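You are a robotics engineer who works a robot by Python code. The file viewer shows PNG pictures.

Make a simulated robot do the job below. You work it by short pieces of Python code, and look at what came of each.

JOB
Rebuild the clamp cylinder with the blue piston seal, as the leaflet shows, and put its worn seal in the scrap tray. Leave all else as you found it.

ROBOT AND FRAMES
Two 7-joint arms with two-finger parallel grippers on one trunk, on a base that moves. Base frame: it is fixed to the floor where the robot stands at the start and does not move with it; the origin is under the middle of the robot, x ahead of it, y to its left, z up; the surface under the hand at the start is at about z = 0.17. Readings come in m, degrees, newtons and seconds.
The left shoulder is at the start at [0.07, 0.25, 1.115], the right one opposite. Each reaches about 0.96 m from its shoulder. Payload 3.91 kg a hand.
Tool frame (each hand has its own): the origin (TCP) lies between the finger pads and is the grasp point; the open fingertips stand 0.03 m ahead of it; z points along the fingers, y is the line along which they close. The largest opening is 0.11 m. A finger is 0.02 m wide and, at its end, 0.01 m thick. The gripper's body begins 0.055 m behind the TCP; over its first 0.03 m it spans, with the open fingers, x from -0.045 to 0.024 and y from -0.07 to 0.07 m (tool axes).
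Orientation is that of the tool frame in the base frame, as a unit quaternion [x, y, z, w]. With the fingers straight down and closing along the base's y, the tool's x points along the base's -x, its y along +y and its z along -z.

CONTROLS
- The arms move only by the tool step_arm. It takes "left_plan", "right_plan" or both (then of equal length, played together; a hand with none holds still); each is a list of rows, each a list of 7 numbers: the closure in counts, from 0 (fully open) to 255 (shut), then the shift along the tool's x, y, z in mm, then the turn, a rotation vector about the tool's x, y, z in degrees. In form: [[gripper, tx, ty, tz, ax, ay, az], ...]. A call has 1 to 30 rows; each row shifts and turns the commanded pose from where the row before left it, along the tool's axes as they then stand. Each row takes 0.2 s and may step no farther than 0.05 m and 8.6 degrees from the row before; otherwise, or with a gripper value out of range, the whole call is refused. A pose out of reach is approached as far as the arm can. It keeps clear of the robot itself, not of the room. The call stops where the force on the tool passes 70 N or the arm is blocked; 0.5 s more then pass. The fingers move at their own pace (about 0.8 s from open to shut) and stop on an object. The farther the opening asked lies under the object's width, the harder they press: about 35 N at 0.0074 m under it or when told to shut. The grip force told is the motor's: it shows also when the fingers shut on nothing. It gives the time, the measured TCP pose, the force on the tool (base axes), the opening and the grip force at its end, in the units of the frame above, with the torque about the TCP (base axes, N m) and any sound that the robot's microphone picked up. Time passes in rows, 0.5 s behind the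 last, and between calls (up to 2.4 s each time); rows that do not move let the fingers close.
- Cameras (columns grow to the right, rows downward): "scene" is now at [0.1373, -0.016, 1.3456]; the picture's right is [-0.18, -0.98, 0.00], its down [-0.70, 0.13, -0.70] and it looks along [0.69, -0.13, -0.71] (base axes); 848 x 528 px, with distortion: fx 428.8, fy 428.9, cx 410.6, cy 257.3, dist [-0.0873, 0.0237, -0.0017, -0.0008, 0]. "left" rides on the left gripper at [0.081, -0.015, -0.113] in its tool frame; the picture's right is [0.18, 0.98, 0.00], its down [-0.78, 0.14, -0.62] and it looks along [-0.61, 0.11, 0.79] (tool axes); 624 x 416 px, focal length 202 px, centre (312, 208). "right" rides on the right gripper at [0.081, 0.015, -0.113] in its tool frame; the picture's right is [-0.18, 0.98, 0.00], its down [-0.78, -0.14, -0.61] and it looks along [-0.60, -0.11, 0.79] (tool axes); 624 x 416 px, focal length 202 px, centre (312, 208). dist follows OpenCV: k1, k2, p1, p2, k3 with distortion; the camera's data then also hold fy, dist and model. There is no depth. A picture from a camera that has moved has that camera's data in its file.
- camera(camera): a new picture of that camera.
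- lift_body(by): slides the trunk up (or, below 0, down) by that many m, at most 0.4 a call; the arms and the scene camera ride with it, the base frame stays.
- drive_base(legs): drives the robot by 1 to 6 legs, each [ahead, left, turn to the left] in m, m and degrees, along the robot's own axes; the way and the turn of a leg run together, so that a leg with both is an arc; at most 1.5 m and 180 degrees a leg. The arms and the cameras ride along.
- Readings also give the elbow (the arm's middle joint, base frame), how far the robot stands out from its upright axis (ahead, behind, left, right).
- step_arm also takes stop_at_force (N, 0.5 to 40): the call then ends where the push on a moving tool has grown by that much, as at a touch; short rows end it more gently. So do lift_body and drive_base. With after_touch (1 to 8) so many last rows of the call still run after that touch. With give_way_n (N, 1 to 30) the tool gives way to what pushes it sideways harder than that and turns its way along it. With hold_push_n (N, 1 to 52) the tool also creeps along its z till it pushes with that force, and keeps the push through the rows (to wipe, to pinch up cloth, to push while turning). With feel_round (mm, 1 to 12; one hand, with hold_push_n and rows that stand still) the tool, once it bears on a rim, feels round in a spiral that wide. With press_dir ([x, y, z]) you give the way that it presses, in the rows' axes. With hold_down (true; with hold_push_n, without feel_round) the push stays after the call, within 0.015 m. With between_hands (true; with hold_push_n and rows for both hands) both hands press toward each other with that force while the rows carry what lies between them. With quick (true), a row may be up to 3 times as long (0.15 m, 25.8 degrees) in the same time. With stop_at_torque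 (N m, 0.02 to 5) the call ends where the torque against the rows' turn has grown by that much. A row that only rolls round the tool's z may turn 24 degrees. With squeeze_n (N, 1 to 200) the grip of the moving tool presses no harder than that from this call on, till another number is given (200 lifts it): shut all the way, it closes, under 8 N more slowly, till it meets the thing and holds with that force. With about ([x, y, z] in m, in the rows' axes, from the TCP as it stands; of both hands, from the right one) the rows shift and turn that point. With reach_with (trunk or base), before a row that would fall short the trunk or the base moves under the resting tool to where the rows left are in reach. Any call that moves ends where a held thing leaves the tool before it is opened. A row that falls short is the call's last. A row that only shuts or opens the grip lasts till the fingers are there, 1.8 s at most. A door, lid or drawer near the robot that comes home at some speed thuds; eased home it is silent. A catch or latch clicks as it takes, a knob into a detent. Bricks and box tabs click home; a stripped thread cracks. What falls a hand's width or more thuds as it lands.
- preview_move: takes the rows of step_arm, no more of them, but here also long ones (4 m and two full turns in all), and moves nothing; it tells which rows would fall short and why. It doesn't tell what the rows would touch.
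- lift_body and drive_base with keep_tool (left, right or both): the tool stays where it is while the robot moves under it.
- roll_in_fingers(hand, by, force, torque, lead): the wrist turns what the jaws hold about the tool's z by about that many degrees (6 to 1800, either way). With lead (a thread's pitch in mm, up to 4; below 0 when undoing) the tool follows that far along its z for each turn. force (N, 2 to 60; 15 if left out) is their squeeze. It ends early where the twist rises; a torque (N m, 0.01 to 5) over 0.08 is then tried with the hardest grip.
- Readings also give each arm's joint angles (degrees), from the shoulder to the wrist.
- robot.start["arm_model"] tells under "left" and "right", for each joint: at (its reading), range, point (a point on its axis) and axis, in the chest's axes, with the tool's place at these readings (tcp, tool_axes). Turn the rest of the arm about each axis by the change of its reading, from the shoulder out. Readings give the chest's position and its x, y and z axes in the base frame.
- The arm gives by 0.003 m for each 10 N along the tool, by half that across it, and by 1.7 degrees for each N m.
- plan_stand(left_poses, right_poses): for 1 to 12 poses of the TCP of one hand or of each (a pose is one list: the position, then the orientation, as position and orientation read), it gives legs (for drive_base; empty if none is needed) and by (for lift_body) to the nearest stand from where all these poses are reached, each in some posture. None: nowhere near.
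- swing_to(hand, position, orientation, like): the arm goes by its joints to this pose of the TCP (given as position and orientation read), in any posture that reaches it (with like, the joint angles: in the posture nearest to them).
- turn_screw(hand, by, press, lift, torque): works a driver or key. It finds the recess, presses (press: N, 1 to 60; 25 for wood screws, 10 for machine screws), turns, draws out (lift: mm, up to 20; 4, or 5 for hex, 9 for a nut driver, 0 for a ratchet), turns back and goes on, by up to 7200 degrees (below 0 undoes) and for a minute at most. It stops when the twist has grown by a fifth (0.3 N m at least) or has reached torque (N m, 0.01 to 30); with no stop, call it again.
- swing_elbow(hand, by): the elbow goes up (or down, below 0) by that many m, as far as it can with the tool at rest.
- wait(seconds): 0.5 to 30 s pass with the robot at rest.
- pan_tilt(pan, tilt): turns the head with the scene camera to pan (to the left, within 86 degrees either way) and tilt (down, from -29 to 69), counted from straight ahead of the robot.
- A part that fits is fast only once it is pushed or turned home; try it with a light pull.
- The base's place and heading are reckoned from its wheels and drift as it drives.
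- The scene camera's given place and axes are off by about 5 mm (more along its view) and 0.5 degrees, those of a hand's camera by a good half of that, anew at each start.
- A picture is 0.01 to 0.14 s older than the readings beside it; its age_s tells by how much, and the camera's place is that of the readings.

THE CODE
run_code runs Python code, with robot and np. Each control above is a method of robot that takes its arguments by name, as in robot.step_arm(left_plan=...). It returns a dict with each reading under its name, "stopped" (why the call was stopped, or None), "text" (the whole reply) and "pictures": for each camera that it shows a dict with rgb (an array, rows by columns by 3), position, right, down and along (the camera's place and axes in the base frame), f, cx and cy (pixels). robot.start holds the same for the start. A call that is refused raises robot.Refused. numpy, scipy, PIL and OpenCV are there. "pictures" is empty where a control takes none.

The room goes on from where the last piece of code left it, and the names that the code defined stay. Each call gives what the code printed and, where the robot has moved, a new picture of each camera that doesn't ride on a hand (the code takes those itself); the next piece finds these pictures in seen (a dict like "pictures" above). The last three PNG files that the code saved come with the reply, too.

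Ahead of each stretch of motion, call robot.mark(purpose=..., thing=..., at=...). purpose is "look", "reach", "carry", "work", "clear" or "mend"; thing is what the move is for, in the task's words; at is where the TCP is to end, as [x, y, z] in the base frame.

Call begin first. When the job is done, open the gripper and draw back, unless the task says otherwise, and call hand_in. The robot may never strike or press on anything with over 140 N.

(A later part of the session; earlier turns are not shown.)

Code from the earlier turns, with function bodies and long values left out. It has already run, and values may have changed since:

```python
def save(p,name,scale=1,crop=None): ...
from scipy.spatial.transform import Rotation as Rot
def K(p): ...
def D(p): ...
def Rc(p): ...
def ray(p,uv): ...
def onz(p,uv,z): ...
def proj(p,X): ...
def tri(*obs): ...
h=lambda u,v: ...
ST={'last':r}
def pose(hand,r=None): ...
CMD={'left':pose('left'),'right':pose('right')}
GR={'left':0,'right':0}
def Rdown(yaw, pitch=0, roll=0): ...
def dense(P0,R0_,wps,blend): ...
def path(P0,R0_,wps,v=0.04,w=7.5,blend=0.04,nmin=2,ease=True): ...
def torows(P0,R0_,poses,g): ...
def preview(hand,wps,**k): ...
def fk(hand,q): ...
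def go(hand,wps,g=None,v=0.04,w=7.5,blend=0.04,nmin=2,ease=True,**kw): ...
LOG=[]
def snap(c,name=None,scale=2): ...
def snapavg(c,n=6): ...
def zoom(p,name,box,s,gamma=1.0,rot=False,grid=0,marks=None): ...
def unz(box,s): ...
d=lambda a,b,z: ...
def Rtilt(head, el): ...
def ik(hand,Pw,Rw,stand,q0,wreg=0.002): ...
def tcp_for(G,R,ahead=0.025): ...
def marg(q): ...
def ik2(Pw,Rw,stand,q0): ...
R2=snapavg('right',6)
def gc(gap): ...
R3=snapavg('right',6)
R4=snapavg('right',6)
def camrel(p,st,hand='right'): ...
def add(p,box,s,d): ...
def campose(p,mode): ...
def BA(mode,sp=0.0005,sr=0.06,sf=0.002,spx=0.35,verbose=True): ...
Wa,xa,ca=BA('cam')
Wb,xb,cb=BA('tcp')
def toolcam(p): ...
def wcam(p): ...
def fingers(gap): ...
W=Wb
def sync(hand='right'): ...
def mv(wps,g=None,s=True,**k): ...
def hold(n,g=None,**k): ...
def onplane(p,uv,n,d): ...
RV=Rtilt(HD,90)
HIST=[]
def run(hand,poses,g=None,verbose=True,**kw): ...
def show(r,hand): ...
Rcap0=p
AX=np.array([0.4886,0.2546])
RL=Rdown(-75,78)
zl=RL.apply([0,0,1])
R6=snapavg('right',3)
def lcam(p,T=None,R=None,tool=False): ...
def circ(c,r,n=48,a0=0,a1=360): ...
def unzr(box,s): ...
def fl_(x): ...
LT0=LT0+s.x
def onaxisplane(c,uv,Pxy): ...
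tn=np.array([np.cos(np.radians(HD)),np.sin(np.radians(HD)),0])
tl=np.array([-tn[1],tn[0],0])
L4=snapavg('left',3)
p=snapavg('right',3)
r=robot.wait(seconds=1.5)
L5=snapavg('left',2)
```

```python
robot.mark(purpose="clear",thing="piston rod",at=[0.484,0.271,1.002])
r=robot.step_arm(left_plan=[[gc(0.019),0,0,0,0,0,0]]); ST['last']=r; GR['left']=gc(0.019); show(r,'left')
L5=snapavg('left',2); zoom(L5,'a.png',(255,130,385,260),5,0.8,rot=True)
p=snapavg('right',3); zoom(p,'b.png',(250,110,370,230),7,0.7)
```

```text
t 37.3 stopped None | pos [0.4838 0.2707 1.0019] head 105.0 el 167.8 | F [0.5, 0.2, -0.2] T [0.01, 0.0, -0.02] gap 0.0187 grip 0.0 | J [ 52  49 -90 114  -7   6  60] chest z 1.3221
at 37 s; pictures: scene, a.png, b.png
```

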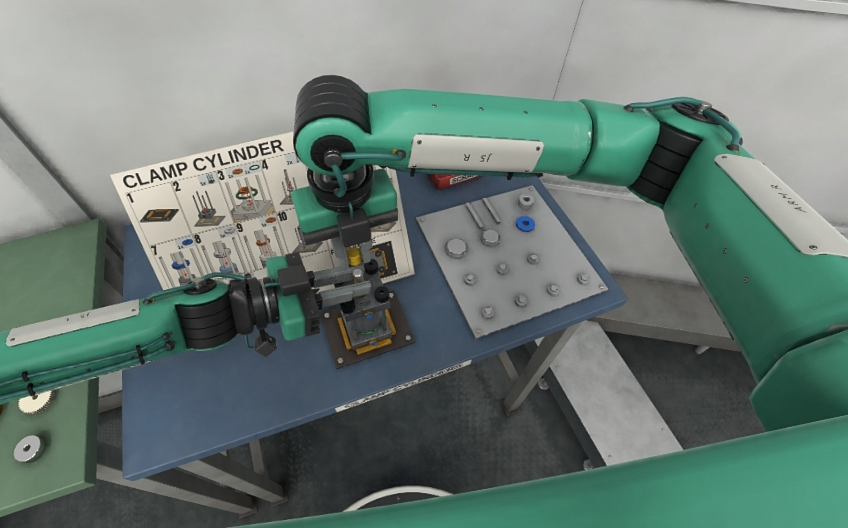

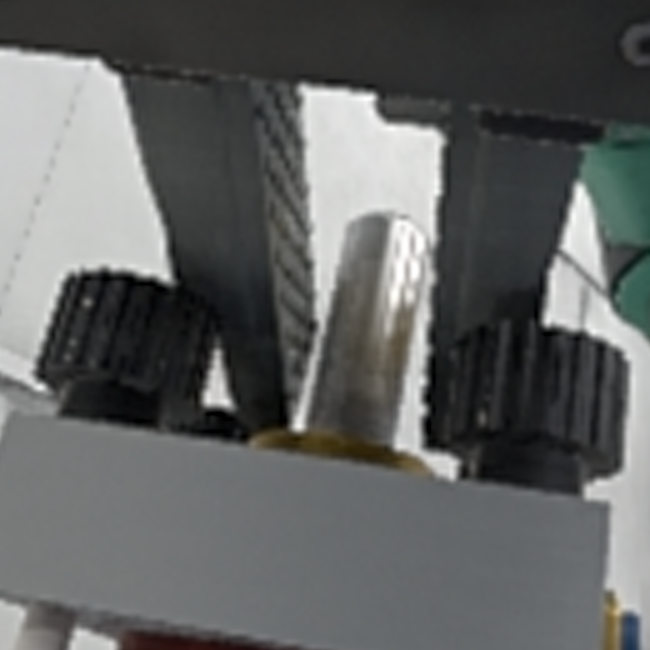

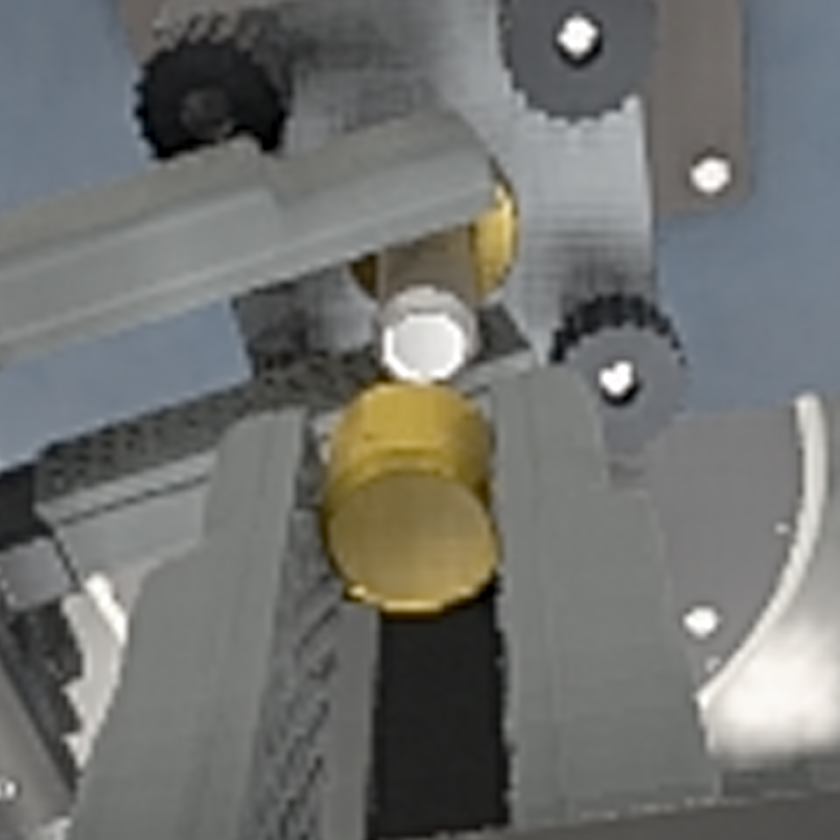

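```python
def TP(n,l,z): return np.r_[AX,0]+n*tn+l*tl+[0,0,z]
def run2(pl,pr,gl,gr,**kw):
    n=max(len(pl),len(pr)); pad=lambda a:list(a)+[a[-1]]*(n-len(a))
    gl=gl if hasattr(gl,'__len__') else [gl]; gr=gr if hasattr(gr,'__len__') else [gr]
    pl,pr,gl,gr=pad(pl),pad(pr),pad(gl),pad(gr)
    r=robot.step_arm(left_plan=torows(*CMD['left'],pl,gl),right_plan=torows(*CMD['right'],pr,gr),**kw); ST['last']=r
    GR['left'],GR['right']=gl[-1],gr[-1]
    for hd,ps in(('left',pl),('right',pr)):
        CMD[hd]=pose(hd) if r['stopped'] else ps[-1]; show(r,hd); print('   meas-target mm',np.round(1000*(pose(hd)[0]-ps[-1][0]),1))
    return r
sync('left')
camL=np.r_[AX,0.93]-0.26*np.array([np.cos(np.radians(-75)),np.sin(np.radians(-75)),0])
LPARK=camL-RL.apply(LT0); print(LPARK)
pl=path(*CMD['left'],[(CMD['left'][0]-0.075*zl,RL),(LPARK,RL)],v=0.02,blend=0.02)
gl=[GR['left'] if np.linalg.norm(P_[:2]-AX)<0.085 else 0 for P_,_ in pl]
PL={'cap':TP(0.025,-0.125,0.872)}
pr=path(*CMD['right'],[(TP(0.01,-0.11,1.07),RV),(PL['cap']+[0,0,0.06],RV),(PL['cap']+[0,0,0.012],RV)],v=0.04,blend=0.05)
print(robot.preview_move(left_plan=torows(*CMD['left'],pl,gl))['text'],robot.preview_move(right_plan=torows(*CMD['right'],pr,255))['text'],len(pl),len(pr))
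robot.mark(purpose="carry",thing="yellow rod cap",at=PL['cap'].tolist())
r=run2(pl,pr,gl,255)
R7=snapavg('right',4); save(R7,'a.png',2); L6=snapavg('left',4); zoom(L6,'b.png',(220,0,420,200),6,0.8,rot=True)
```

```text
[0.4673 0.3882 0.9885]
every row is in reach every row is in reach 9 10
t 39.8 stopped None | pos [0.4669 0.3888 0.9875] head 105.0 el 168.2 | F [1.3, -0.1, -0.2] T [-0.01, 0.01, -0.01] gap 0.1098 grip 0.2 | J [ 44  64 -84 114  -5  21  55] chest z 1.3216
   meas-target mm [-0.4  0.6 -1. ]
t 39.8 stopped None | pos [0.5411 0.1376 0.8839] head 11.9 el 89.8 | F [0.3, -0.8, -0.8] T [0.0, 0.0, 0.0] gap 0.0188 grip 27.2 | J [  61   30  -89   97 -117   80   57] chest z 1.3216
   meas-target mm [ 2.1  0.1 -0.1]
at 40 s; pictures: scene, a.png, b.png
```

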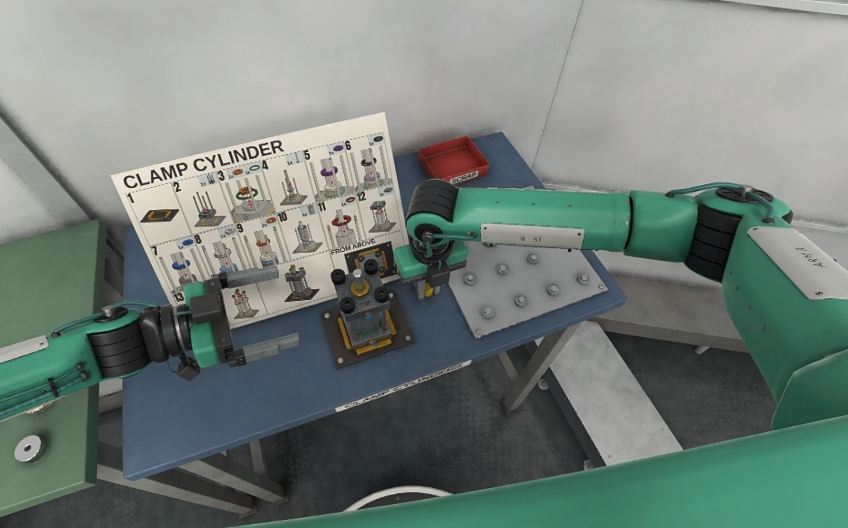

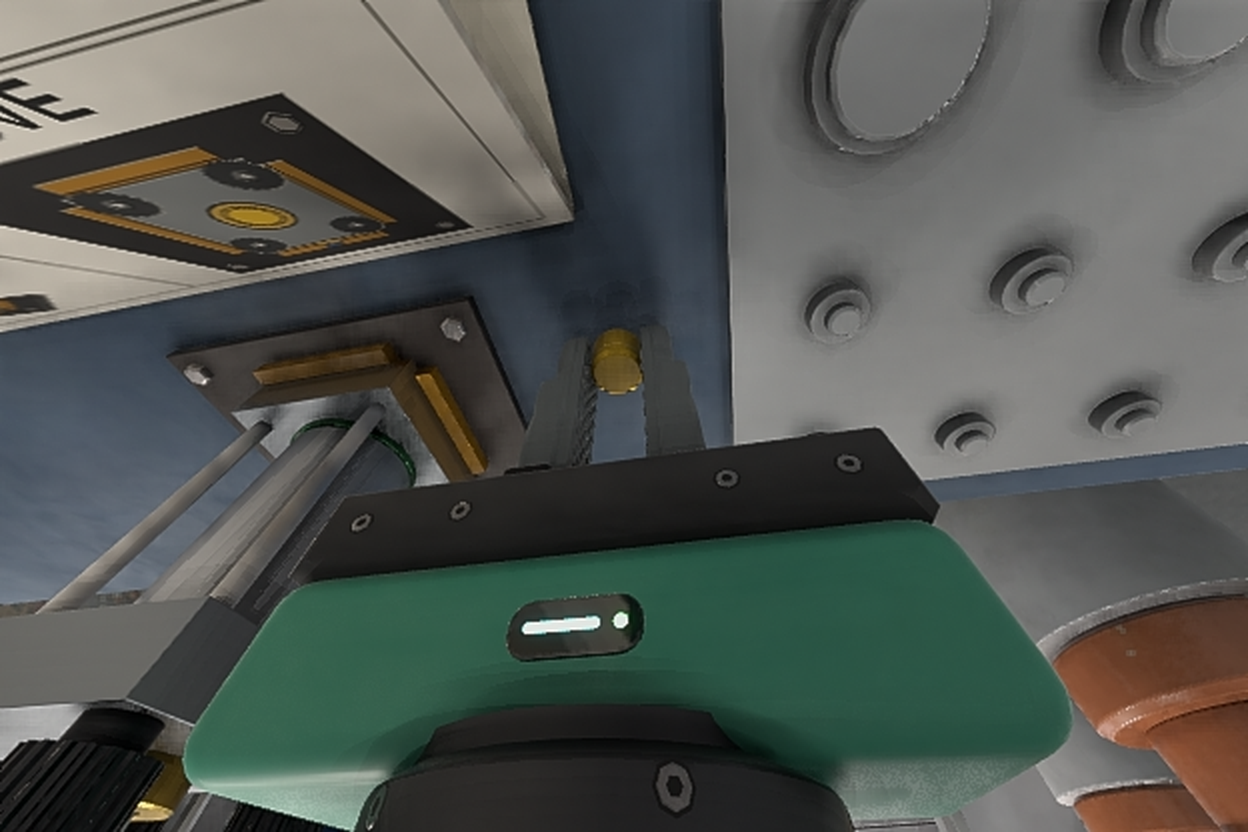

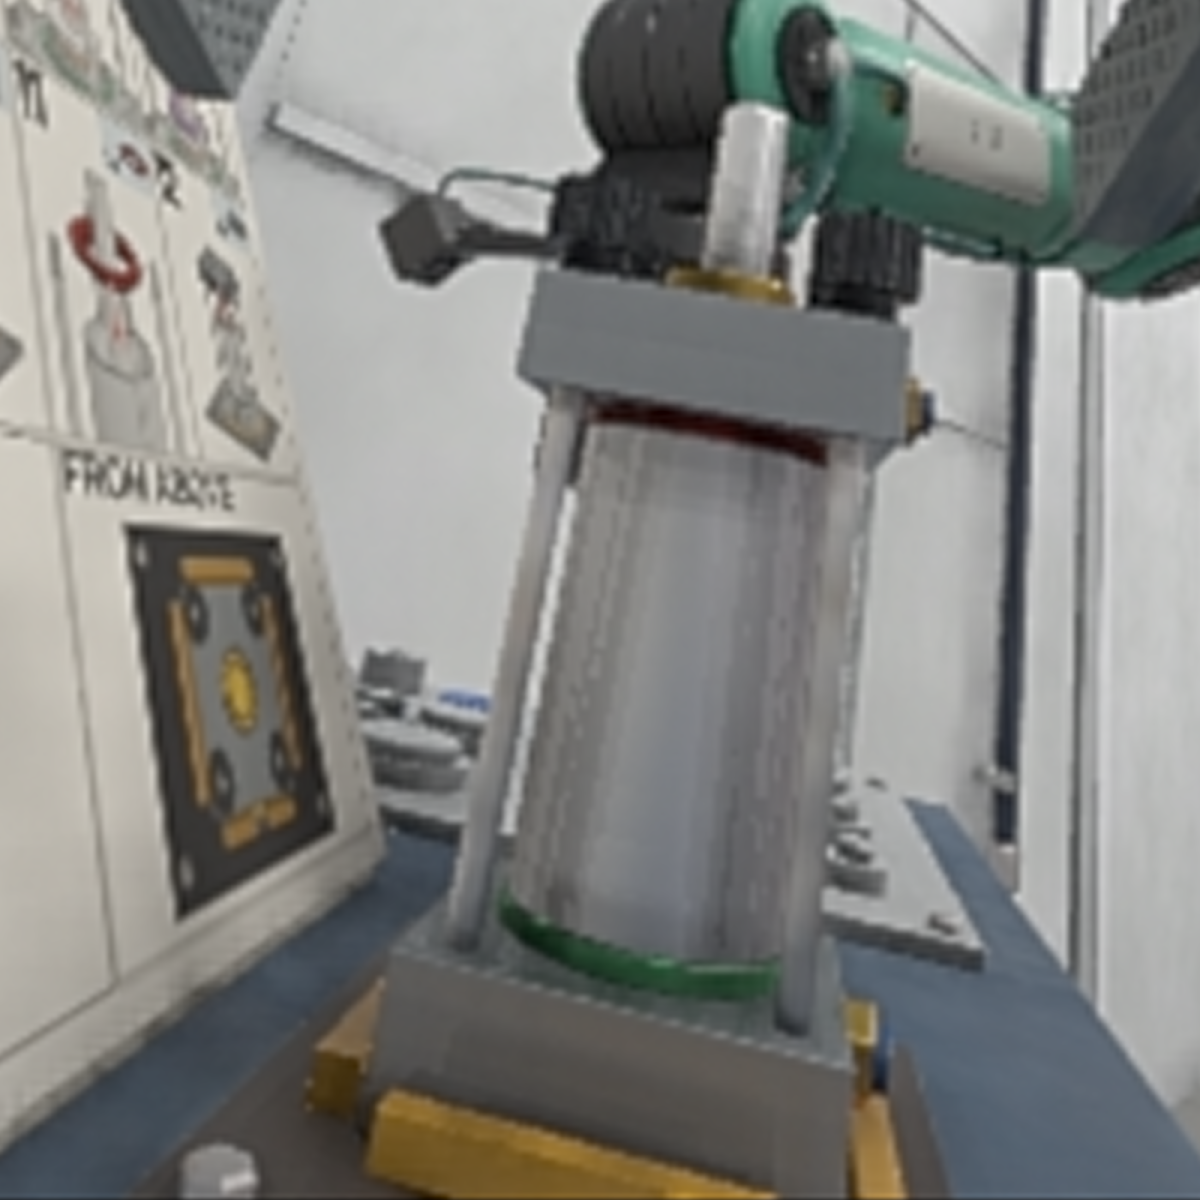

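```python
PL['cap']=TP(0.052,-0.143,0.871)
robot.mark(purpose="carry",thing="yellow rod cap",at=PL['cap'].tolist())
def down(z0,z1,xy=None,R=None,F=3,vs=0.001,vf=0.005,pre=(),**k):
    # quick to z0, then slowly on to z1, ending at a touch
    P0,R0_=CMD['right']; xy=P0[:2] if xy is None else np.array(xy[:2]); R=R0_ if R is None else R
    a=path(P0,R0_,list(pre)+[(np.r_[xy,z0],R)],v=vf,nmin=1,ease=False,blend=0.01) if np.linalg.norm(P0-np.r_[xy,z0])>3e-4 else []
    n=int(np.ceil(abs(z1-z0)/vs)); b=[(np.r_[xy,z0+(z1-z0)*(i+1)/n],R) for i in range(n)]
    assert len(a+b)<=30,len(a+b)
    return run('right',a+b,stop_at_force=F,**k)
r=down(0.876,0.865,PL['cap'],RV,pre=[(np.r_[PL['cap'][:2],0.882],RV)])
```

```text
t 43.7 stopped stopped in row 17 (right hand): the force on the tool changed by as much as was asked; the commanded pose now lies on the row's line, as far along as the tool got | pos [0.5686 0.1249 0.8704] head 11.8 el 89.7 | F [0.5, 0.1, -0.7] T [0.03, 0.02, 0.02] gap 0.0188 grip 27.4 | J [  61   30  -88   91 -116   78   52] chest z 1.3216
   >> stopped in row 17 (right hand): the force on the tool changed by as much as was asked; the commanded pose now lies on the row's line, as far along as the tool got
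   meas-target mm [-0.6 -0.6  5.4] deg [ 0.25 -0.2  -0.18]
at 44 s; pictures: scene
```

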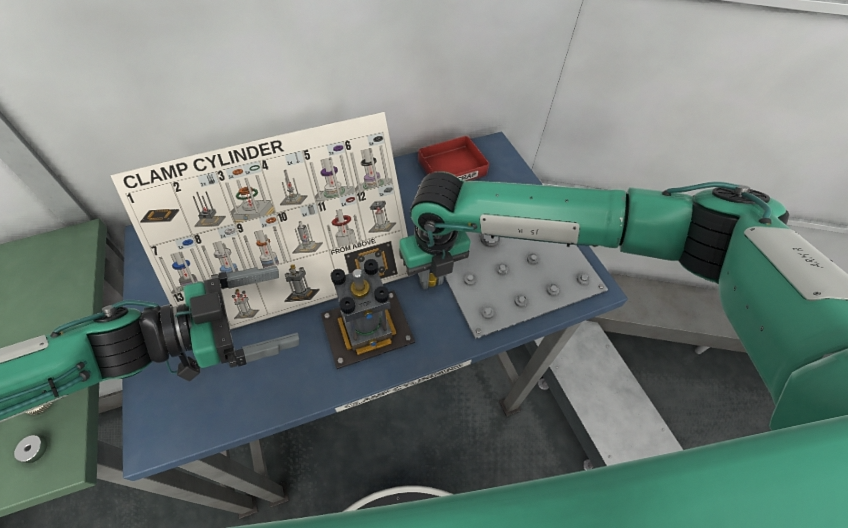

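```python
def run(hand,poses,g=None,verbose=True,**kw):
    g=GR[hand] if g is None else g
    rows=torows(*CMD[hand],poses,g); P0=CMD[hand][0].copy(); allp=[CMD[hand]]+list(poses)
    i=0
    while i<len(rows):
        r=robot.step_arm(**{hand+'_plan':rows[i:i+30]},**kw); ST['last']=r; GR[hand]=rows[min(i+30,len(rows))-1][0]
        i+=30
        if r['stopped']: break
    Pm,Rm=pose(hand,r)
    if 'hold_push_n' in kw or 'give_way_n' in kw: CMD[hand]=(Pm,Rm)
    elif r['stopped']:
        best=None
        for (A,Ra),(Bq,Rb) in zip(allp[:-1],allp[1:]):
            d=Bq-A; L2_=d@d
            if L2_<1e-12: continue
            s=np.clip((Pm-A)@d/L2_,0,1); X=A+s*d; e=np.linalg.norm(Pm-X)
            if best is None or e<best[0]: best=(e,X,Ra*Rot.from_rotvec(s*(Ra.inv()*Rb).as_rotvec()))
        CMD[hand]=(best[1],best[2]) if best and (best[2].inv()*Rm).magnitude()<0.02 else (Pm,Rm)
    else: CMD[hand]=poses[-1]
    e=1000*(Pm-CMD[hand][0]); HIST.append((hand,P0,CMD[hand][0],Pm,r['stopped']))
    if verbose: show(r,hand); print('   meas-cmd mm',np.round(e,1),'deg',np.round((Rm*CMD[hand][1].inv()).as_rotvec(degrees=True),2))
    return r
_show=show
def show(r,hand):
    r=dict(r); r['stopped']=bool(r['stopped']); _show(r,hand)
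def mv(wps,g=None,**k): return go('right',wps,g=g,**k)
CMD['right']=(np.r_[PL['cap'][:2],0.8704],RV)
PLACED={'cap':(pose('right'),CMD['right'])}
robot.mark(purpose="clear",thing="yellow rod cap",at=(CMD['right'][0]+[0,0,0.1]).tolist())
r=hold(1,g=gc(0.031))
p=snapavg('right',3); Rcap1=p; zoom(p,'c.png',(270,140,350,220),8,0.7)
robot.mark(purpose="reach",thing="thumb nut, front right",at=[W['nFR'][0],W['nFR'][1],1.012])
r=mv([(np.r_[CMD['right'][0][:2],1.0],RV),(np.r_[W['nFR'][:2]+[0.005,-0.01],1.06],RV),(np.r_[W['nFR'][:2],1.03],RV)],blend=[0.05,0.02])
R8=snapavg('right',4); c=wcam(R8)
zoom(R8,'a.png',(215,90,375,230),7,0.7,marks=[proj(c,circ(W[k],0.0105)) for k in('nFR','nFL','nBR','nBL')]+[proj(c,circ(np.r_[AX,1.02],0.0055))])
L7=snapavg('left',4); zoom(L7,'b.png',(250,110,350,210),10,0.7,rot=True)
```

```text
t 44.2 stopped False | pos [0.5677 0.1268 0.8699] head 11.8 el 89.9 | F [0.2, -0.2, 0.1] T [-0.01, -0.04, -0.01] gap 0.0311 grip 0.0 | J [  61   29  -88   91 -116   78   52] chest z 1.3216
   meas-cmd mm [-1.5  1.3 -0.5] deg [ 0.13 -0.1  -0.18]
t 46.6 stopped False | pos [0.4693 0.2229 1.0301] head 11.8 el 89.9 | F [1.2, -0.4, 0.0] T [0.01, -0.01, -0.05] gap 0.0311 grip 0.1 | J [  69   22  -84  112 -108   96   76] chest z 1.3216
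   meas-cmd mm [-0.1 -0.7  0.1] deg [ 0.13 -0.1  -0.18]
at 47 s; pictures: scene, c.png, a.png, b.png
```

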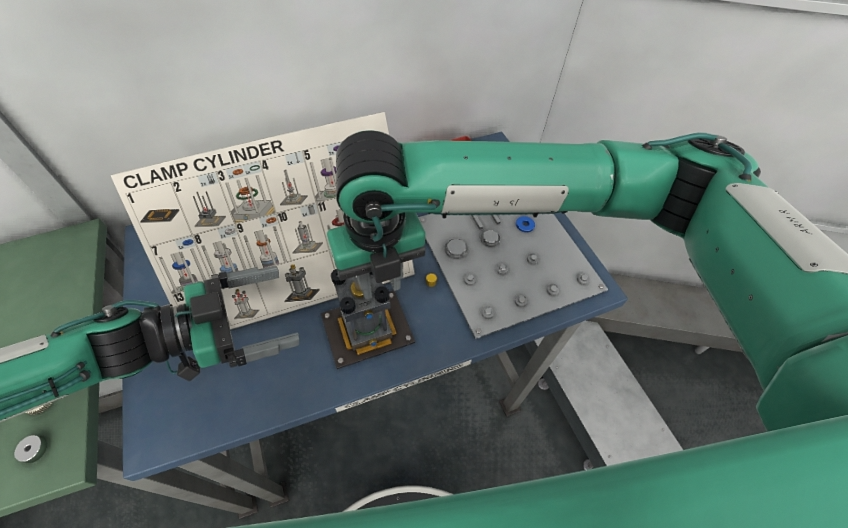

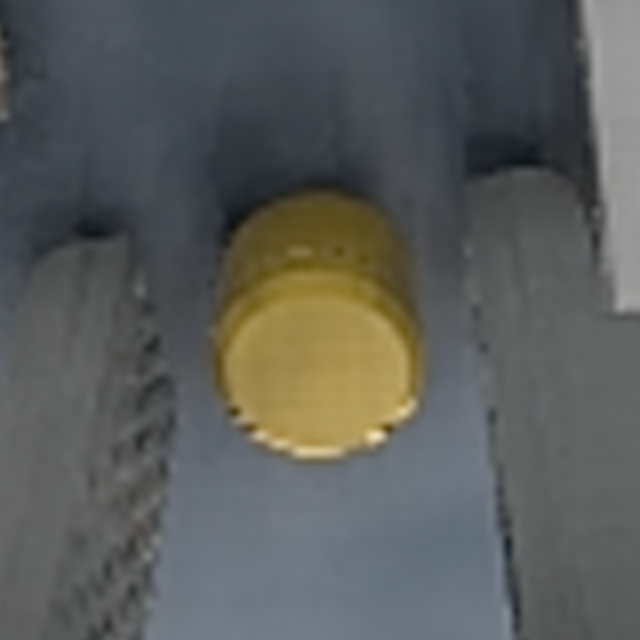

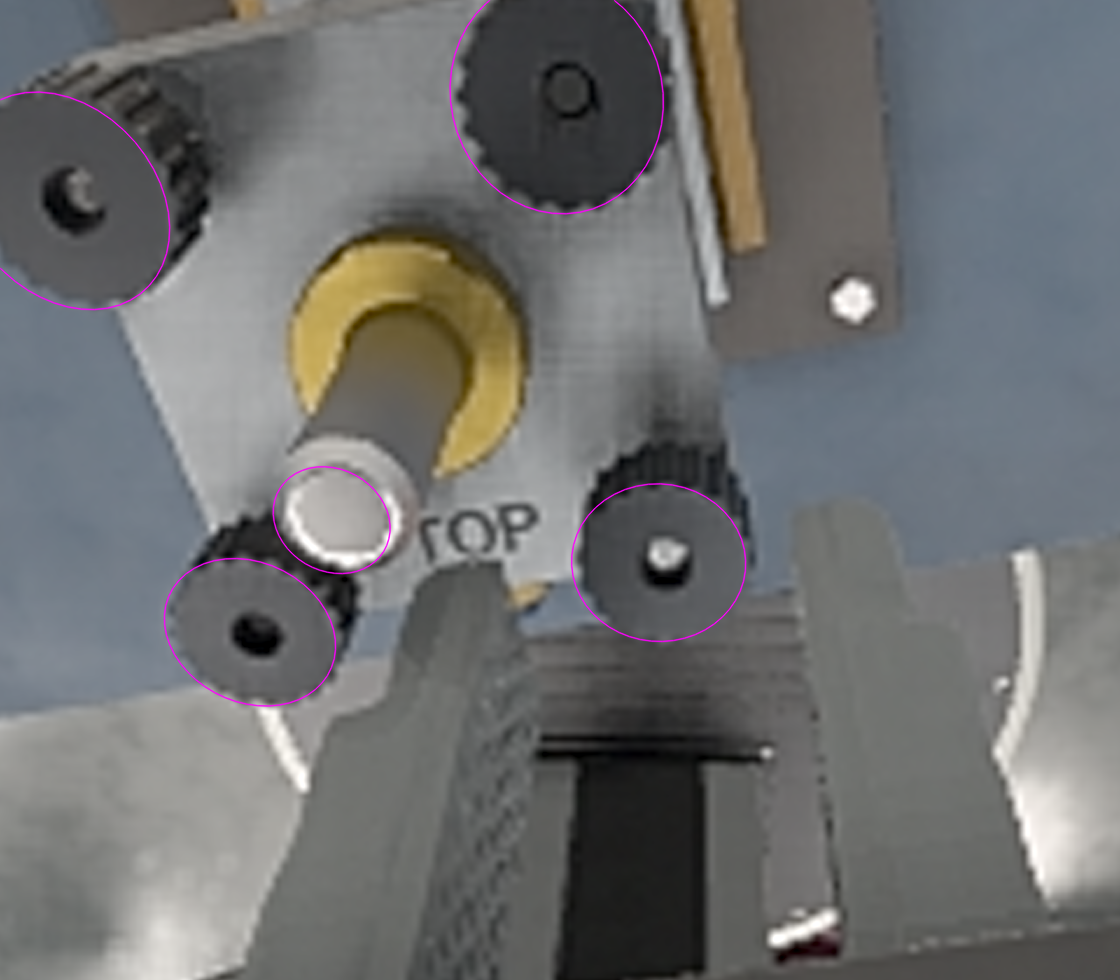

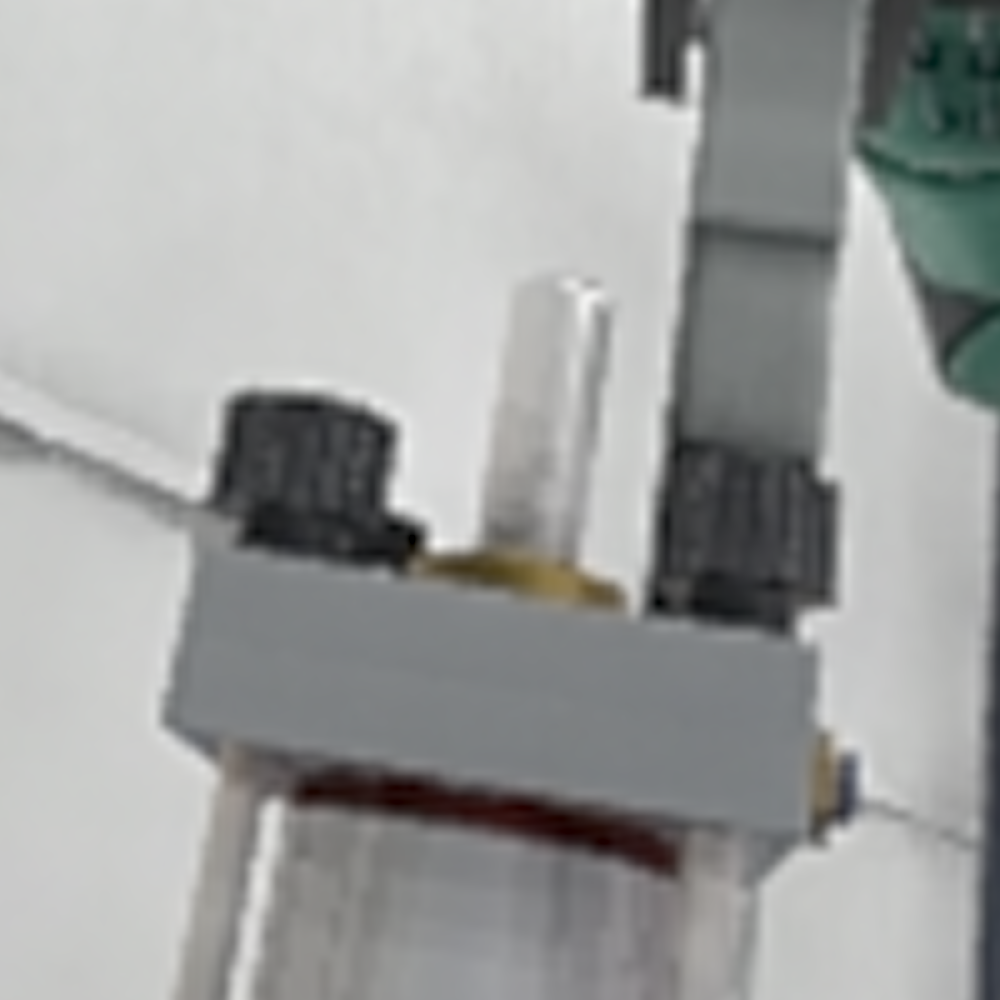

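```python
r=mv([(np.r_[W['nFR'][:2],1.012],RV)],v=0.01)
Na=snapavg('right',4); zoom(Na,'a.png',(270,135,350,215),10,0.6)
robot.mark(purpose="work",thing="thumb nut, front right",at=[W['nFR'][0],W['nFR'][1],1.013])
r=robot.roll_in_fingers(hand='right',by=-360,force=25,torque=1.0,lead=-1.0); ST['last']=r; show(r,'right'); print(r['text'][-400:]); print([k for k in r if k not in robot.start])
Nb=snapavg('right',4); zoom(Nb,'b.png',(270,135,350,215),10,0.6)
L8=snapavg('left',4); zoom(L8,'c.png',(250,110,350,210),10,0.7,rot=True)
```

```text
t 47.7 stopped False | pos [0.4694 0.2247 1.0114] head 11.8 el 89.9 | F [-0.1, -0.3, 0.1] T [0.0, 0.02, 0.01] gap 0.0311 grip 0.1 | J [  68   22  -85  112 -110   94   76] chest z 1.3216
   meas-cmd mm [ 0.   1.1 -0.6] deg [ 0.13 -0.1  -0.18]
t 68.8 stopped False | pos [0.4697 0.2233 1.0139] head -168.1 el 90.0 | F [-0.5, -0.3, -1.0] T [0.01, -0.02, -0.02] gap 0.0322 grip 0.2 | J [  80   22  -98  112 -103   82 -101] chest z 1.3216
   >> fingers rolled: -360.0
   >> strokes: 3
3, 22.3, -97.9, 111.7, -103.0, 82.3, -101.2]
right_elbow: [0.4535, -0.1449, 1.2586]
trunk travel left (down, up): [-0.758, 0.182]
robot x, y, heading: [0.0087, 0.2388, -0.3]
stands out: [0.53, 0.29, 0.677, 0.449]
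chest position: [0.0134, 0.239, 1.3216]
chest axes: [[1.0, -0.0013, -0.0034], [0.0013, 1.0, -0.0011], [0.0034, 0.0011, 1.0]]
head pan, tilt: [-8.0, 55.0]
fingers rolled: -360.0
strokes: 3
['left_mean force', 'right_mean force', 'fingers rolled', 'strokes']
at 69 s; pictures: scene, a.png, b.png, c.png
```

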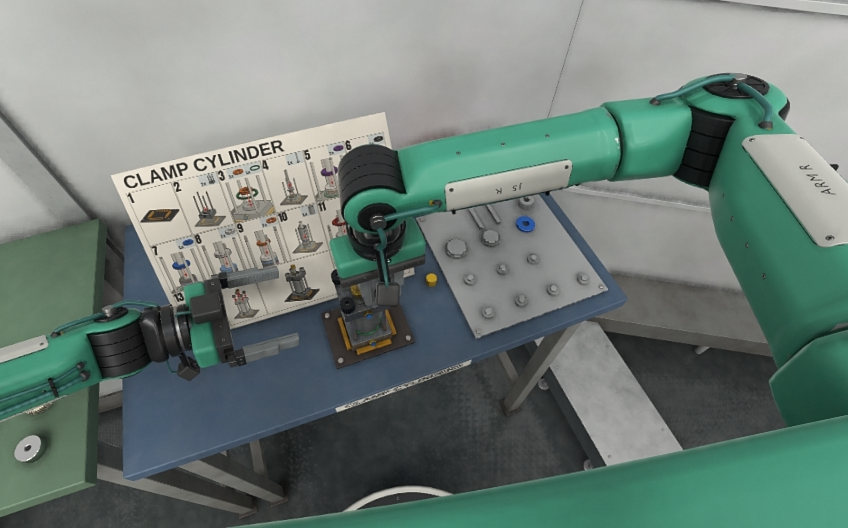

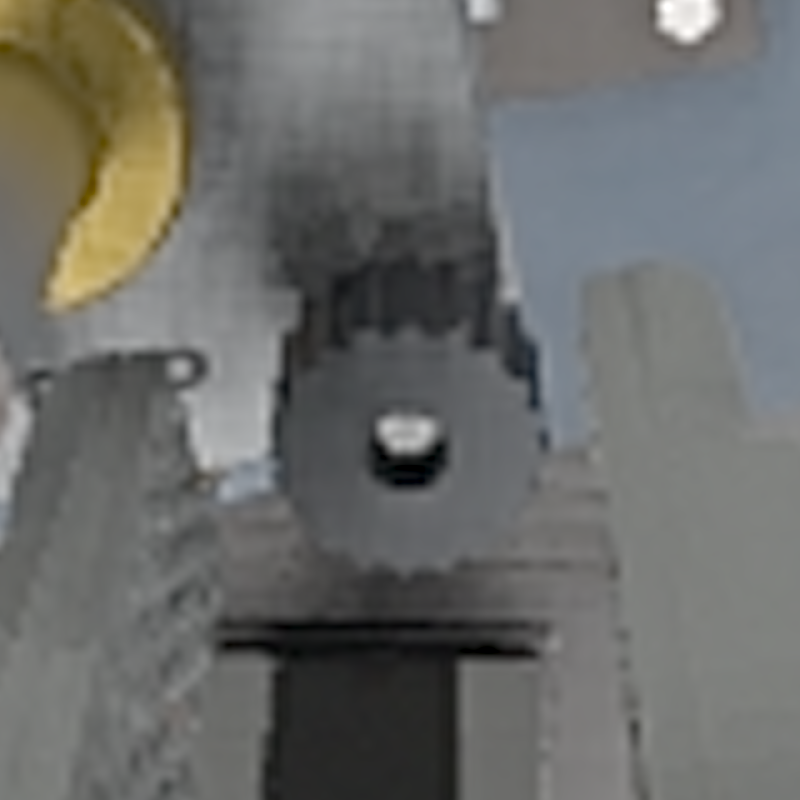

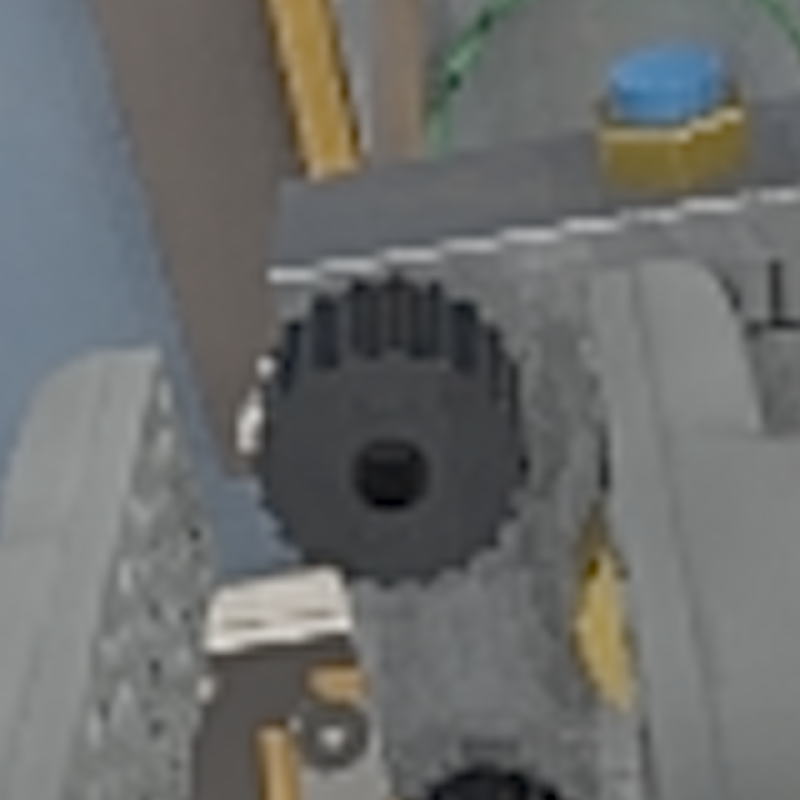

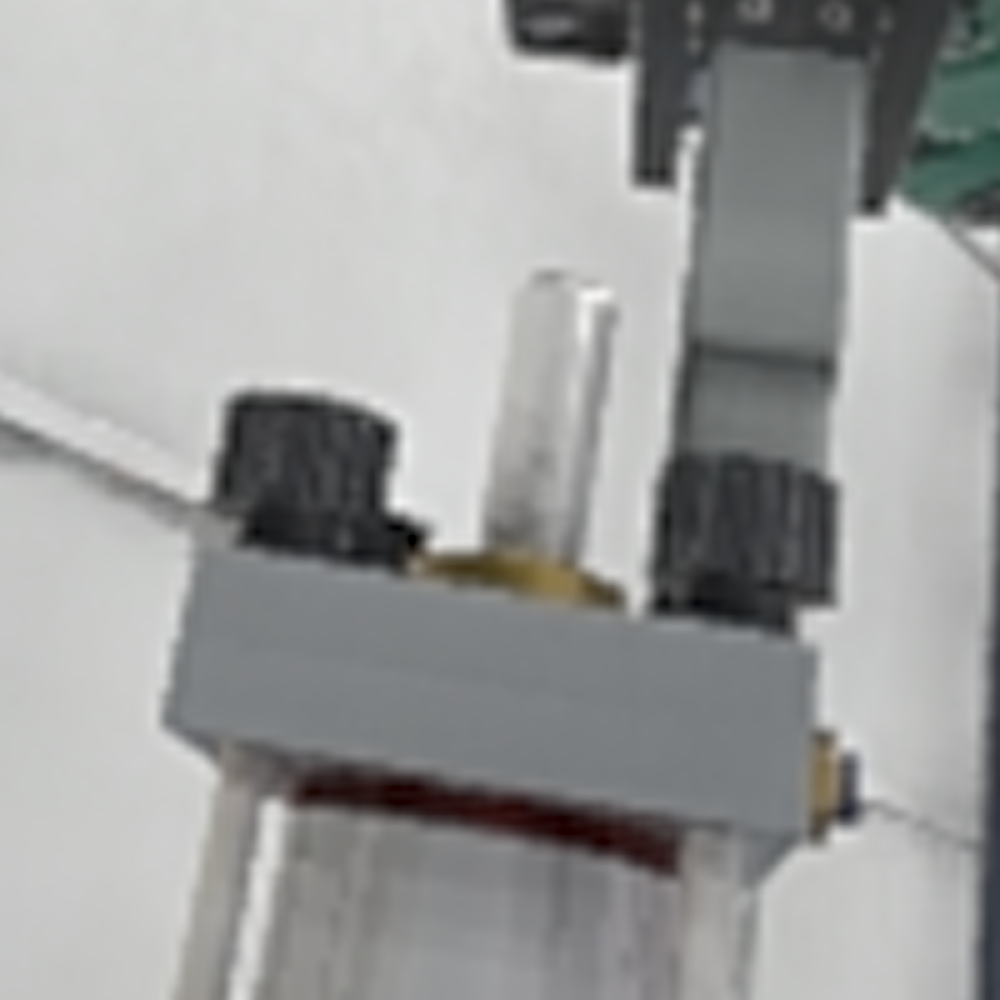

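```python
u=unz((270,135,350,215),10)
for p,uv in ((Na,(408,450)),(Nb,(392,475))):
    c=wcam(p); print(onaxisplane(c,u(*uv),W['nFR']), onplane(toolcam(p),u(*uv),[1,0,0],0))
c=wcam(Nb)
ec=[TP(a*.034,b*.034,0.972) for a,b in((-1,-1),(-1,1),(1,1),(1,-1),(-1,-1))]
zoom(Nb,'a.png',(270,135,420,255),9,0.6,marks=[proj(c,ec)]+[proj(c,circ(W[k],0.0105)) for k in('nFR','nFL','nBR','nBL')]+[proj(c,circ(np.r_[AX,1.02],0.0055))])
s=snapavg('scene',4); zoom(s,'b.png',(330,250,410,340),10,0.6)
```

```text
[0.4694 0.2238 0.9863] [0.     0.001  0.0246]
[0.4694 0.2232 0.9933] [ 0.     -0.0002  0.0212]
at 69 s; pictures: a.png, b.png
```

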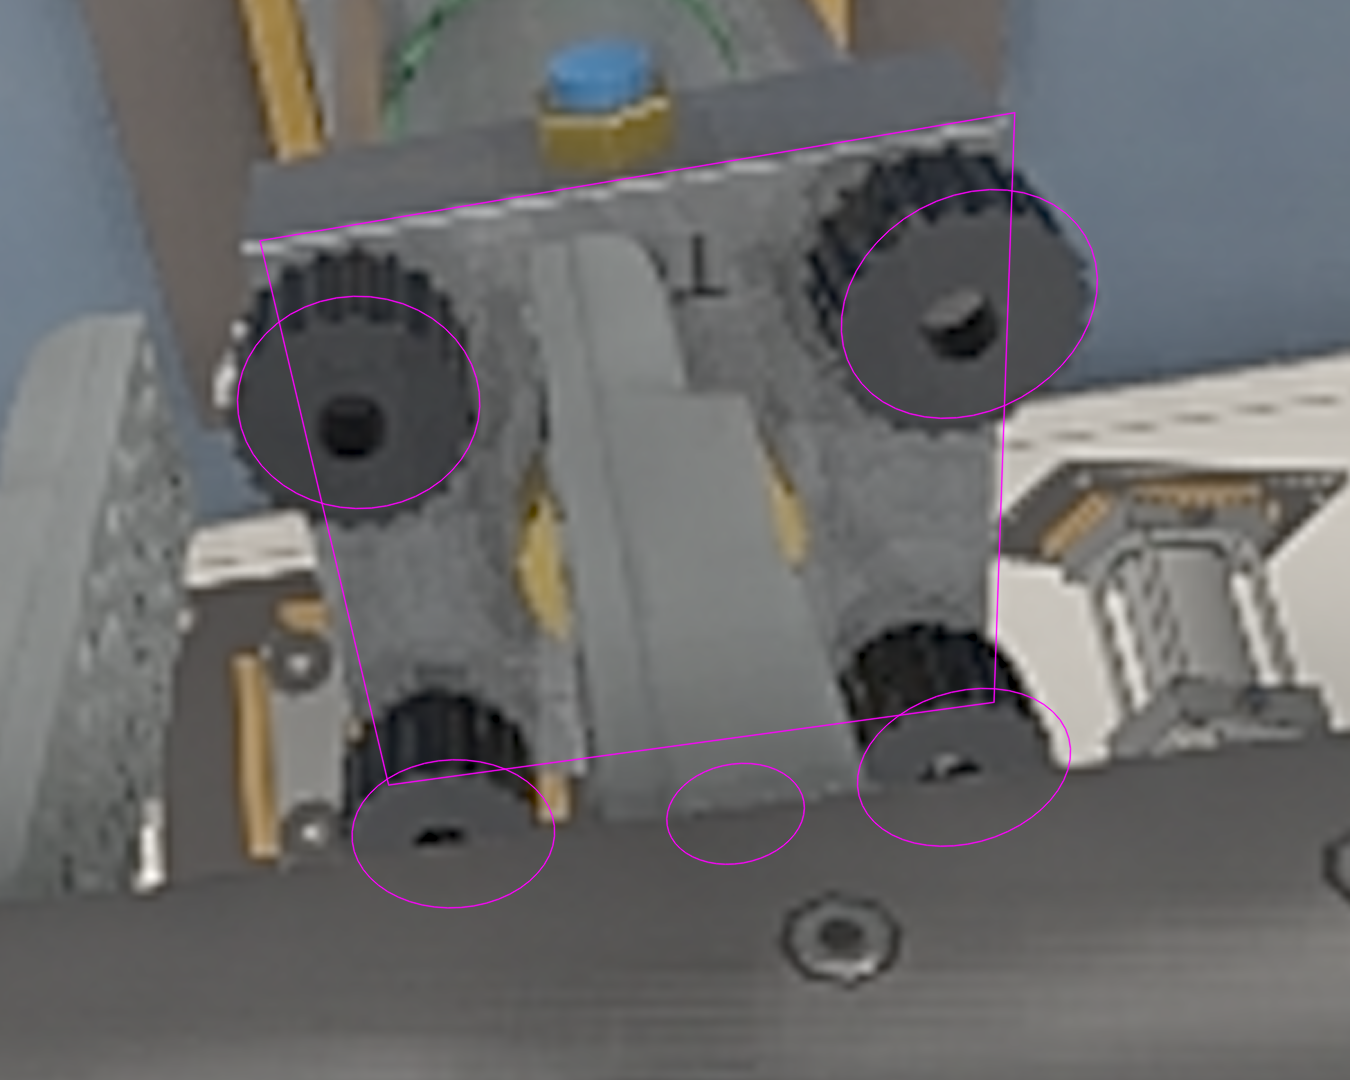

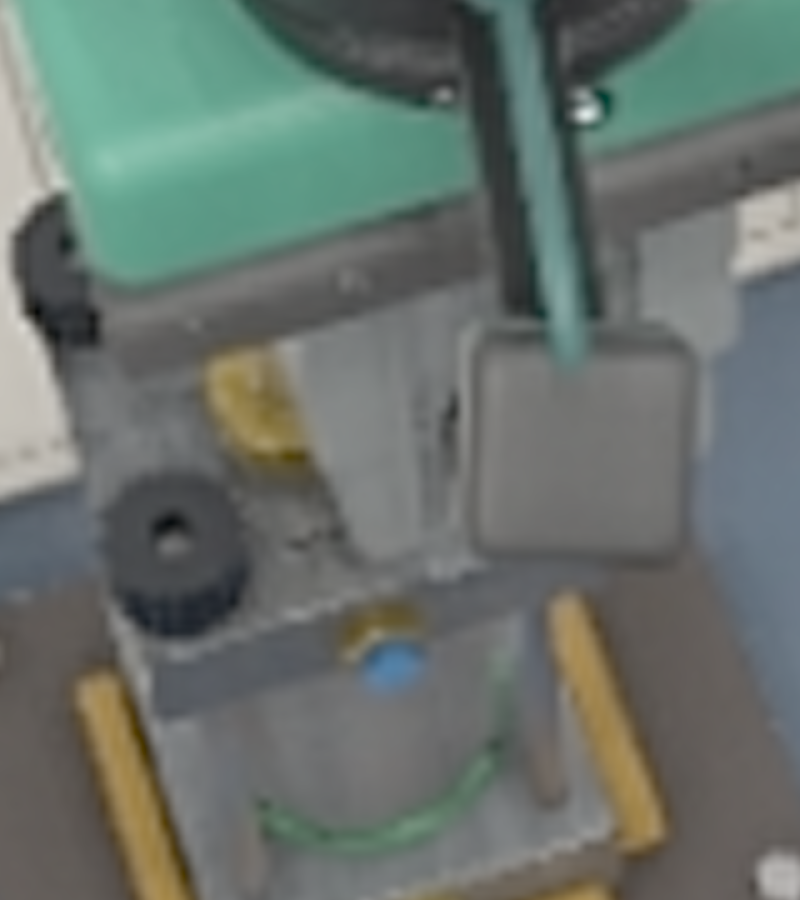

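```python
PK={}
def addk(p,box,s,d):
    u=unz(box,s); PK.setdefault(p['id'],{}).update({k:np.array(u(*v)) for k,v in d.items()})
addk(R8,(215,90,375,230),7,dict(nFR=(666,564),nFL=(257,635),nBR=(568,90),nBL=(74,199),pbFR=(853,300)))
addk(Na,(270,135,350,215),10,dict(nFR=(408,450),pbFR=(688,12)))
addk(Nb,(270,135,420,255),9,dict(nFL=(959,324)))
addk(Rcap0,(255,110,375,220),6,dict(nBL=(107,190),nBR=(491,117),pbFR=(604,206)))
addk(R6,(170,125,370,245),7,dict(nBL=(746,52),nFR=(1188,340),pbFR=(1283,98)))
addk(R4,(250,50,380,200),8,dict(nBL=(237,615),nBR=(680,527),nFL=(341,1002),pbFR=(820,686)))
def gcam(p):
    t,R=campose(p,'cam'); t=t+R.apply(xa[:3]); R=R*Rot.from_rotvec(xa[3:6]); M=R.as_matrix().T; q=dict(p); q.update(position=t,right=M[0],down=M[1],along=M[2]); return q
for i,d in PK.items():
    p=LOG[i]; print(i,'given-tcp mm',np.round(1000*(gcam(p)['position']-wcam(p)['position']),1))
    print('   tcp',{k:tuple(np.round(1000*(Wb[k]-onz(wcam(p),v,Wb[k][2]))[:2],1).tolist()) for k,v in d.items()})
    print('   cam',{k:tuple(np.round(1000*(Wa[k]-onz(gcam(p),v,Wa[k][2]))[:2],1).tolist()) for k,v in d.items()})
```

```text
30 given-tcp mm [ 1.3  0.5 -1.2]
   tcp {'nFR': (-0.2, 0.9), 'nFL': (0.1, 0.9), 'nBR': (-1.0, 1.2), 'nBL': (-0.6, 1.1), 'pbFR': (-0.7, 0.2)}
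   cam {'nFR': (0.5, 1.9), 'nFL': (0.9, 1.5), 'nBR': (-0.6, 2.0), 'nBL': (-0.0, 1.5), 'pbFR': (-0.6, 1.1)}
32 given-tcp mm [-0.1  0.6 -0.5]
   tcp {'nFR': (-1.9, -0.2), 'pbFR': (-2.2, -0.9)}
   cam {'nFR': (1.1, 0.9), 'pbFR': (0.4, 0.5)}
33 given-tcp mm [ 0.9  2.3 -1.8]
   tcp {'nFL': (-1.5, 0.4)}
   cam {'nFL': (-1.3, -0.0)}
13 given-tcp mm [-0.9  1.6 -0.9]
   tcp {'nBL': (-2.1, -0.1), 'nBR': (-1.9, -0.3), 'pbFR': (-1.7, -1.4)}
   cam {'nBL': (0.8, -0.2), 'nBR': (0.9, 0.1), 'pbFR': (0.5, -0.7)}
17 given-tcp mm [-0.9  2.2 -0.5]
   tcp {'nBL': (-2.3, 1.0), 'nFR': (-2.1, 0.1), 'pbFR': (-2.0, 0.0)}
   cam {'nBL': (0.8, 0.1), 'nFR': (1.0, -0.1), 'pbFR': (0.5, -0.1)}
8 given-tcp mm [ 2.   2.  -3.1]
   tcp {'nBL': (0.0, -0.1), 'nBR': (-0.0, -0.3), 'nFL': (0.0, -0.2), 'pbFR': (0.1, -0.6)}
   cam {'nBL': (-0.4, -0.5), 'nBR': (-0.3, -0.9), 'nFL': (-0.6, -0.8), 'pbFR': (-0.3, -1.4)}
at 69 s; pictures: none, as the robot has not moved
```

```python
HD=12.1; tn=np.array([np.cos(np.radians(HD)),np.sin(np.radians(HD)),0]); tl=np.array([-tn[1],tn[0],0]); RV=Rtilt(HD,90)
def TF(X): d=np.array(X)-np.r_[AX,0]; return np.stack([d@tn,d@tl,d[...,2]],-1)
for k in 'pbFL pbFR pbBL pbBR cFL cFR cBL cBR bbFL bbFR bbBR nFL nFR nBL nBR p1 p2 q1 q2 big1 big2 blue'.split(): print(k,np.round(1000*TF(W[k]),1),end='; ')
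c=wcam(R4); u=unz((250,50,380,200),8)
print(); print([np.round(1000*TF(onz(c,u(*v),0.8455)),1) for v in [(58,257),(840,88),(862,716)]])
print([np.round(1000*TF(onz(c,u(*v),0.852)),1) for v in [(283,283),(620,212),(626,250),(292,333),(228,385),(262,378),(672,292),(711,286)]])
print([tri((wcam(R4),h(*a)),(wcam(R7),h(*b)),(wcam(R3),h(*cc))) for a,b,cc in [((598,96),(230,272),(727,122)),((738,68),(472,228),(730,236))]], tri((wcam(R7),h(282,94)),(wcam(R3),h(788,243))), tri((wcam(R2),h(849,261)),(wcam(R3),h(730,236))))
```

```text
pbFL [-44.9  59.7 847.9]; pbFR [-44.9 -60.5 848.5]; pbBL [ 44.9  60.  848.6]; pbBR [ 45.3 -60.3 848.8]; cFL [ -84.5 -171.3  845.7]; cFR [ -83.5 -451.2  845.2]; cBL [ 206.1 -170.2  844.9]; cBR [ 204.1 -448.1  849.3]; bbFL [-34.7  33.6 867. ]; bbFR [-35.8 -36.3 869.3]; bbBR [ 34.8 -35.2 867.7]; nFL [-25.5  25.6 990. ]; nFR [-25.3 -26.3 989.7]; nBL [ 26.1  25.8 990.6]; nBR [ 26.3 -26.  990. ]; p1 [ -49.7 -211.1  857.2]; p2 [ -49.3 -278.9  856. ]; q1 [  25.5 -210.4  856.2]; q2 [  25.8 -278.5  856.4]; big1 [ 100.8 -215.1  857. ]; big2 [ 101.8 -290.5  856.4]; blue [ 107.9 -374.8  855.5]; 
[array([ 54.2,  69.8, 845.5]), array([ 54.5, -69. , 845.5]), array([-53.8, -68.7, 845.5])]
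[array([ 44. ,  30.3, 852. ]), array([ 44.1, -29.7, 852. ]), array([ 38.3, -30. , 852. ]), array([ 36.2,  30.7, 852. ]), array([ 30.1,  44.3, 852. ]), array([ 30.1,  37.9, 852. ]), array([ 30.6, -37.2, 852. ]), array([ 30.3, -44.1, 852. ])]
[(array([0.5688, 0.2739, 0.8563]), [np.float64(1.6), np.float64(0.9), np.float64(0.7)]), (array([0.5857, 0.1868, 0.8554]), [np.float64(1.7), np.float64(1.1), np.float64(0.9)])] (array([0.6206, 0.195 , 0.9126]), [np.float64(0.6), np.float64(0.6)]) (array([0.586 , 0.1869, 0.8587]), [np.float64(0.4), np.float64(0.4)])
at 69 s; pictures: none, as the robot has not moved
```

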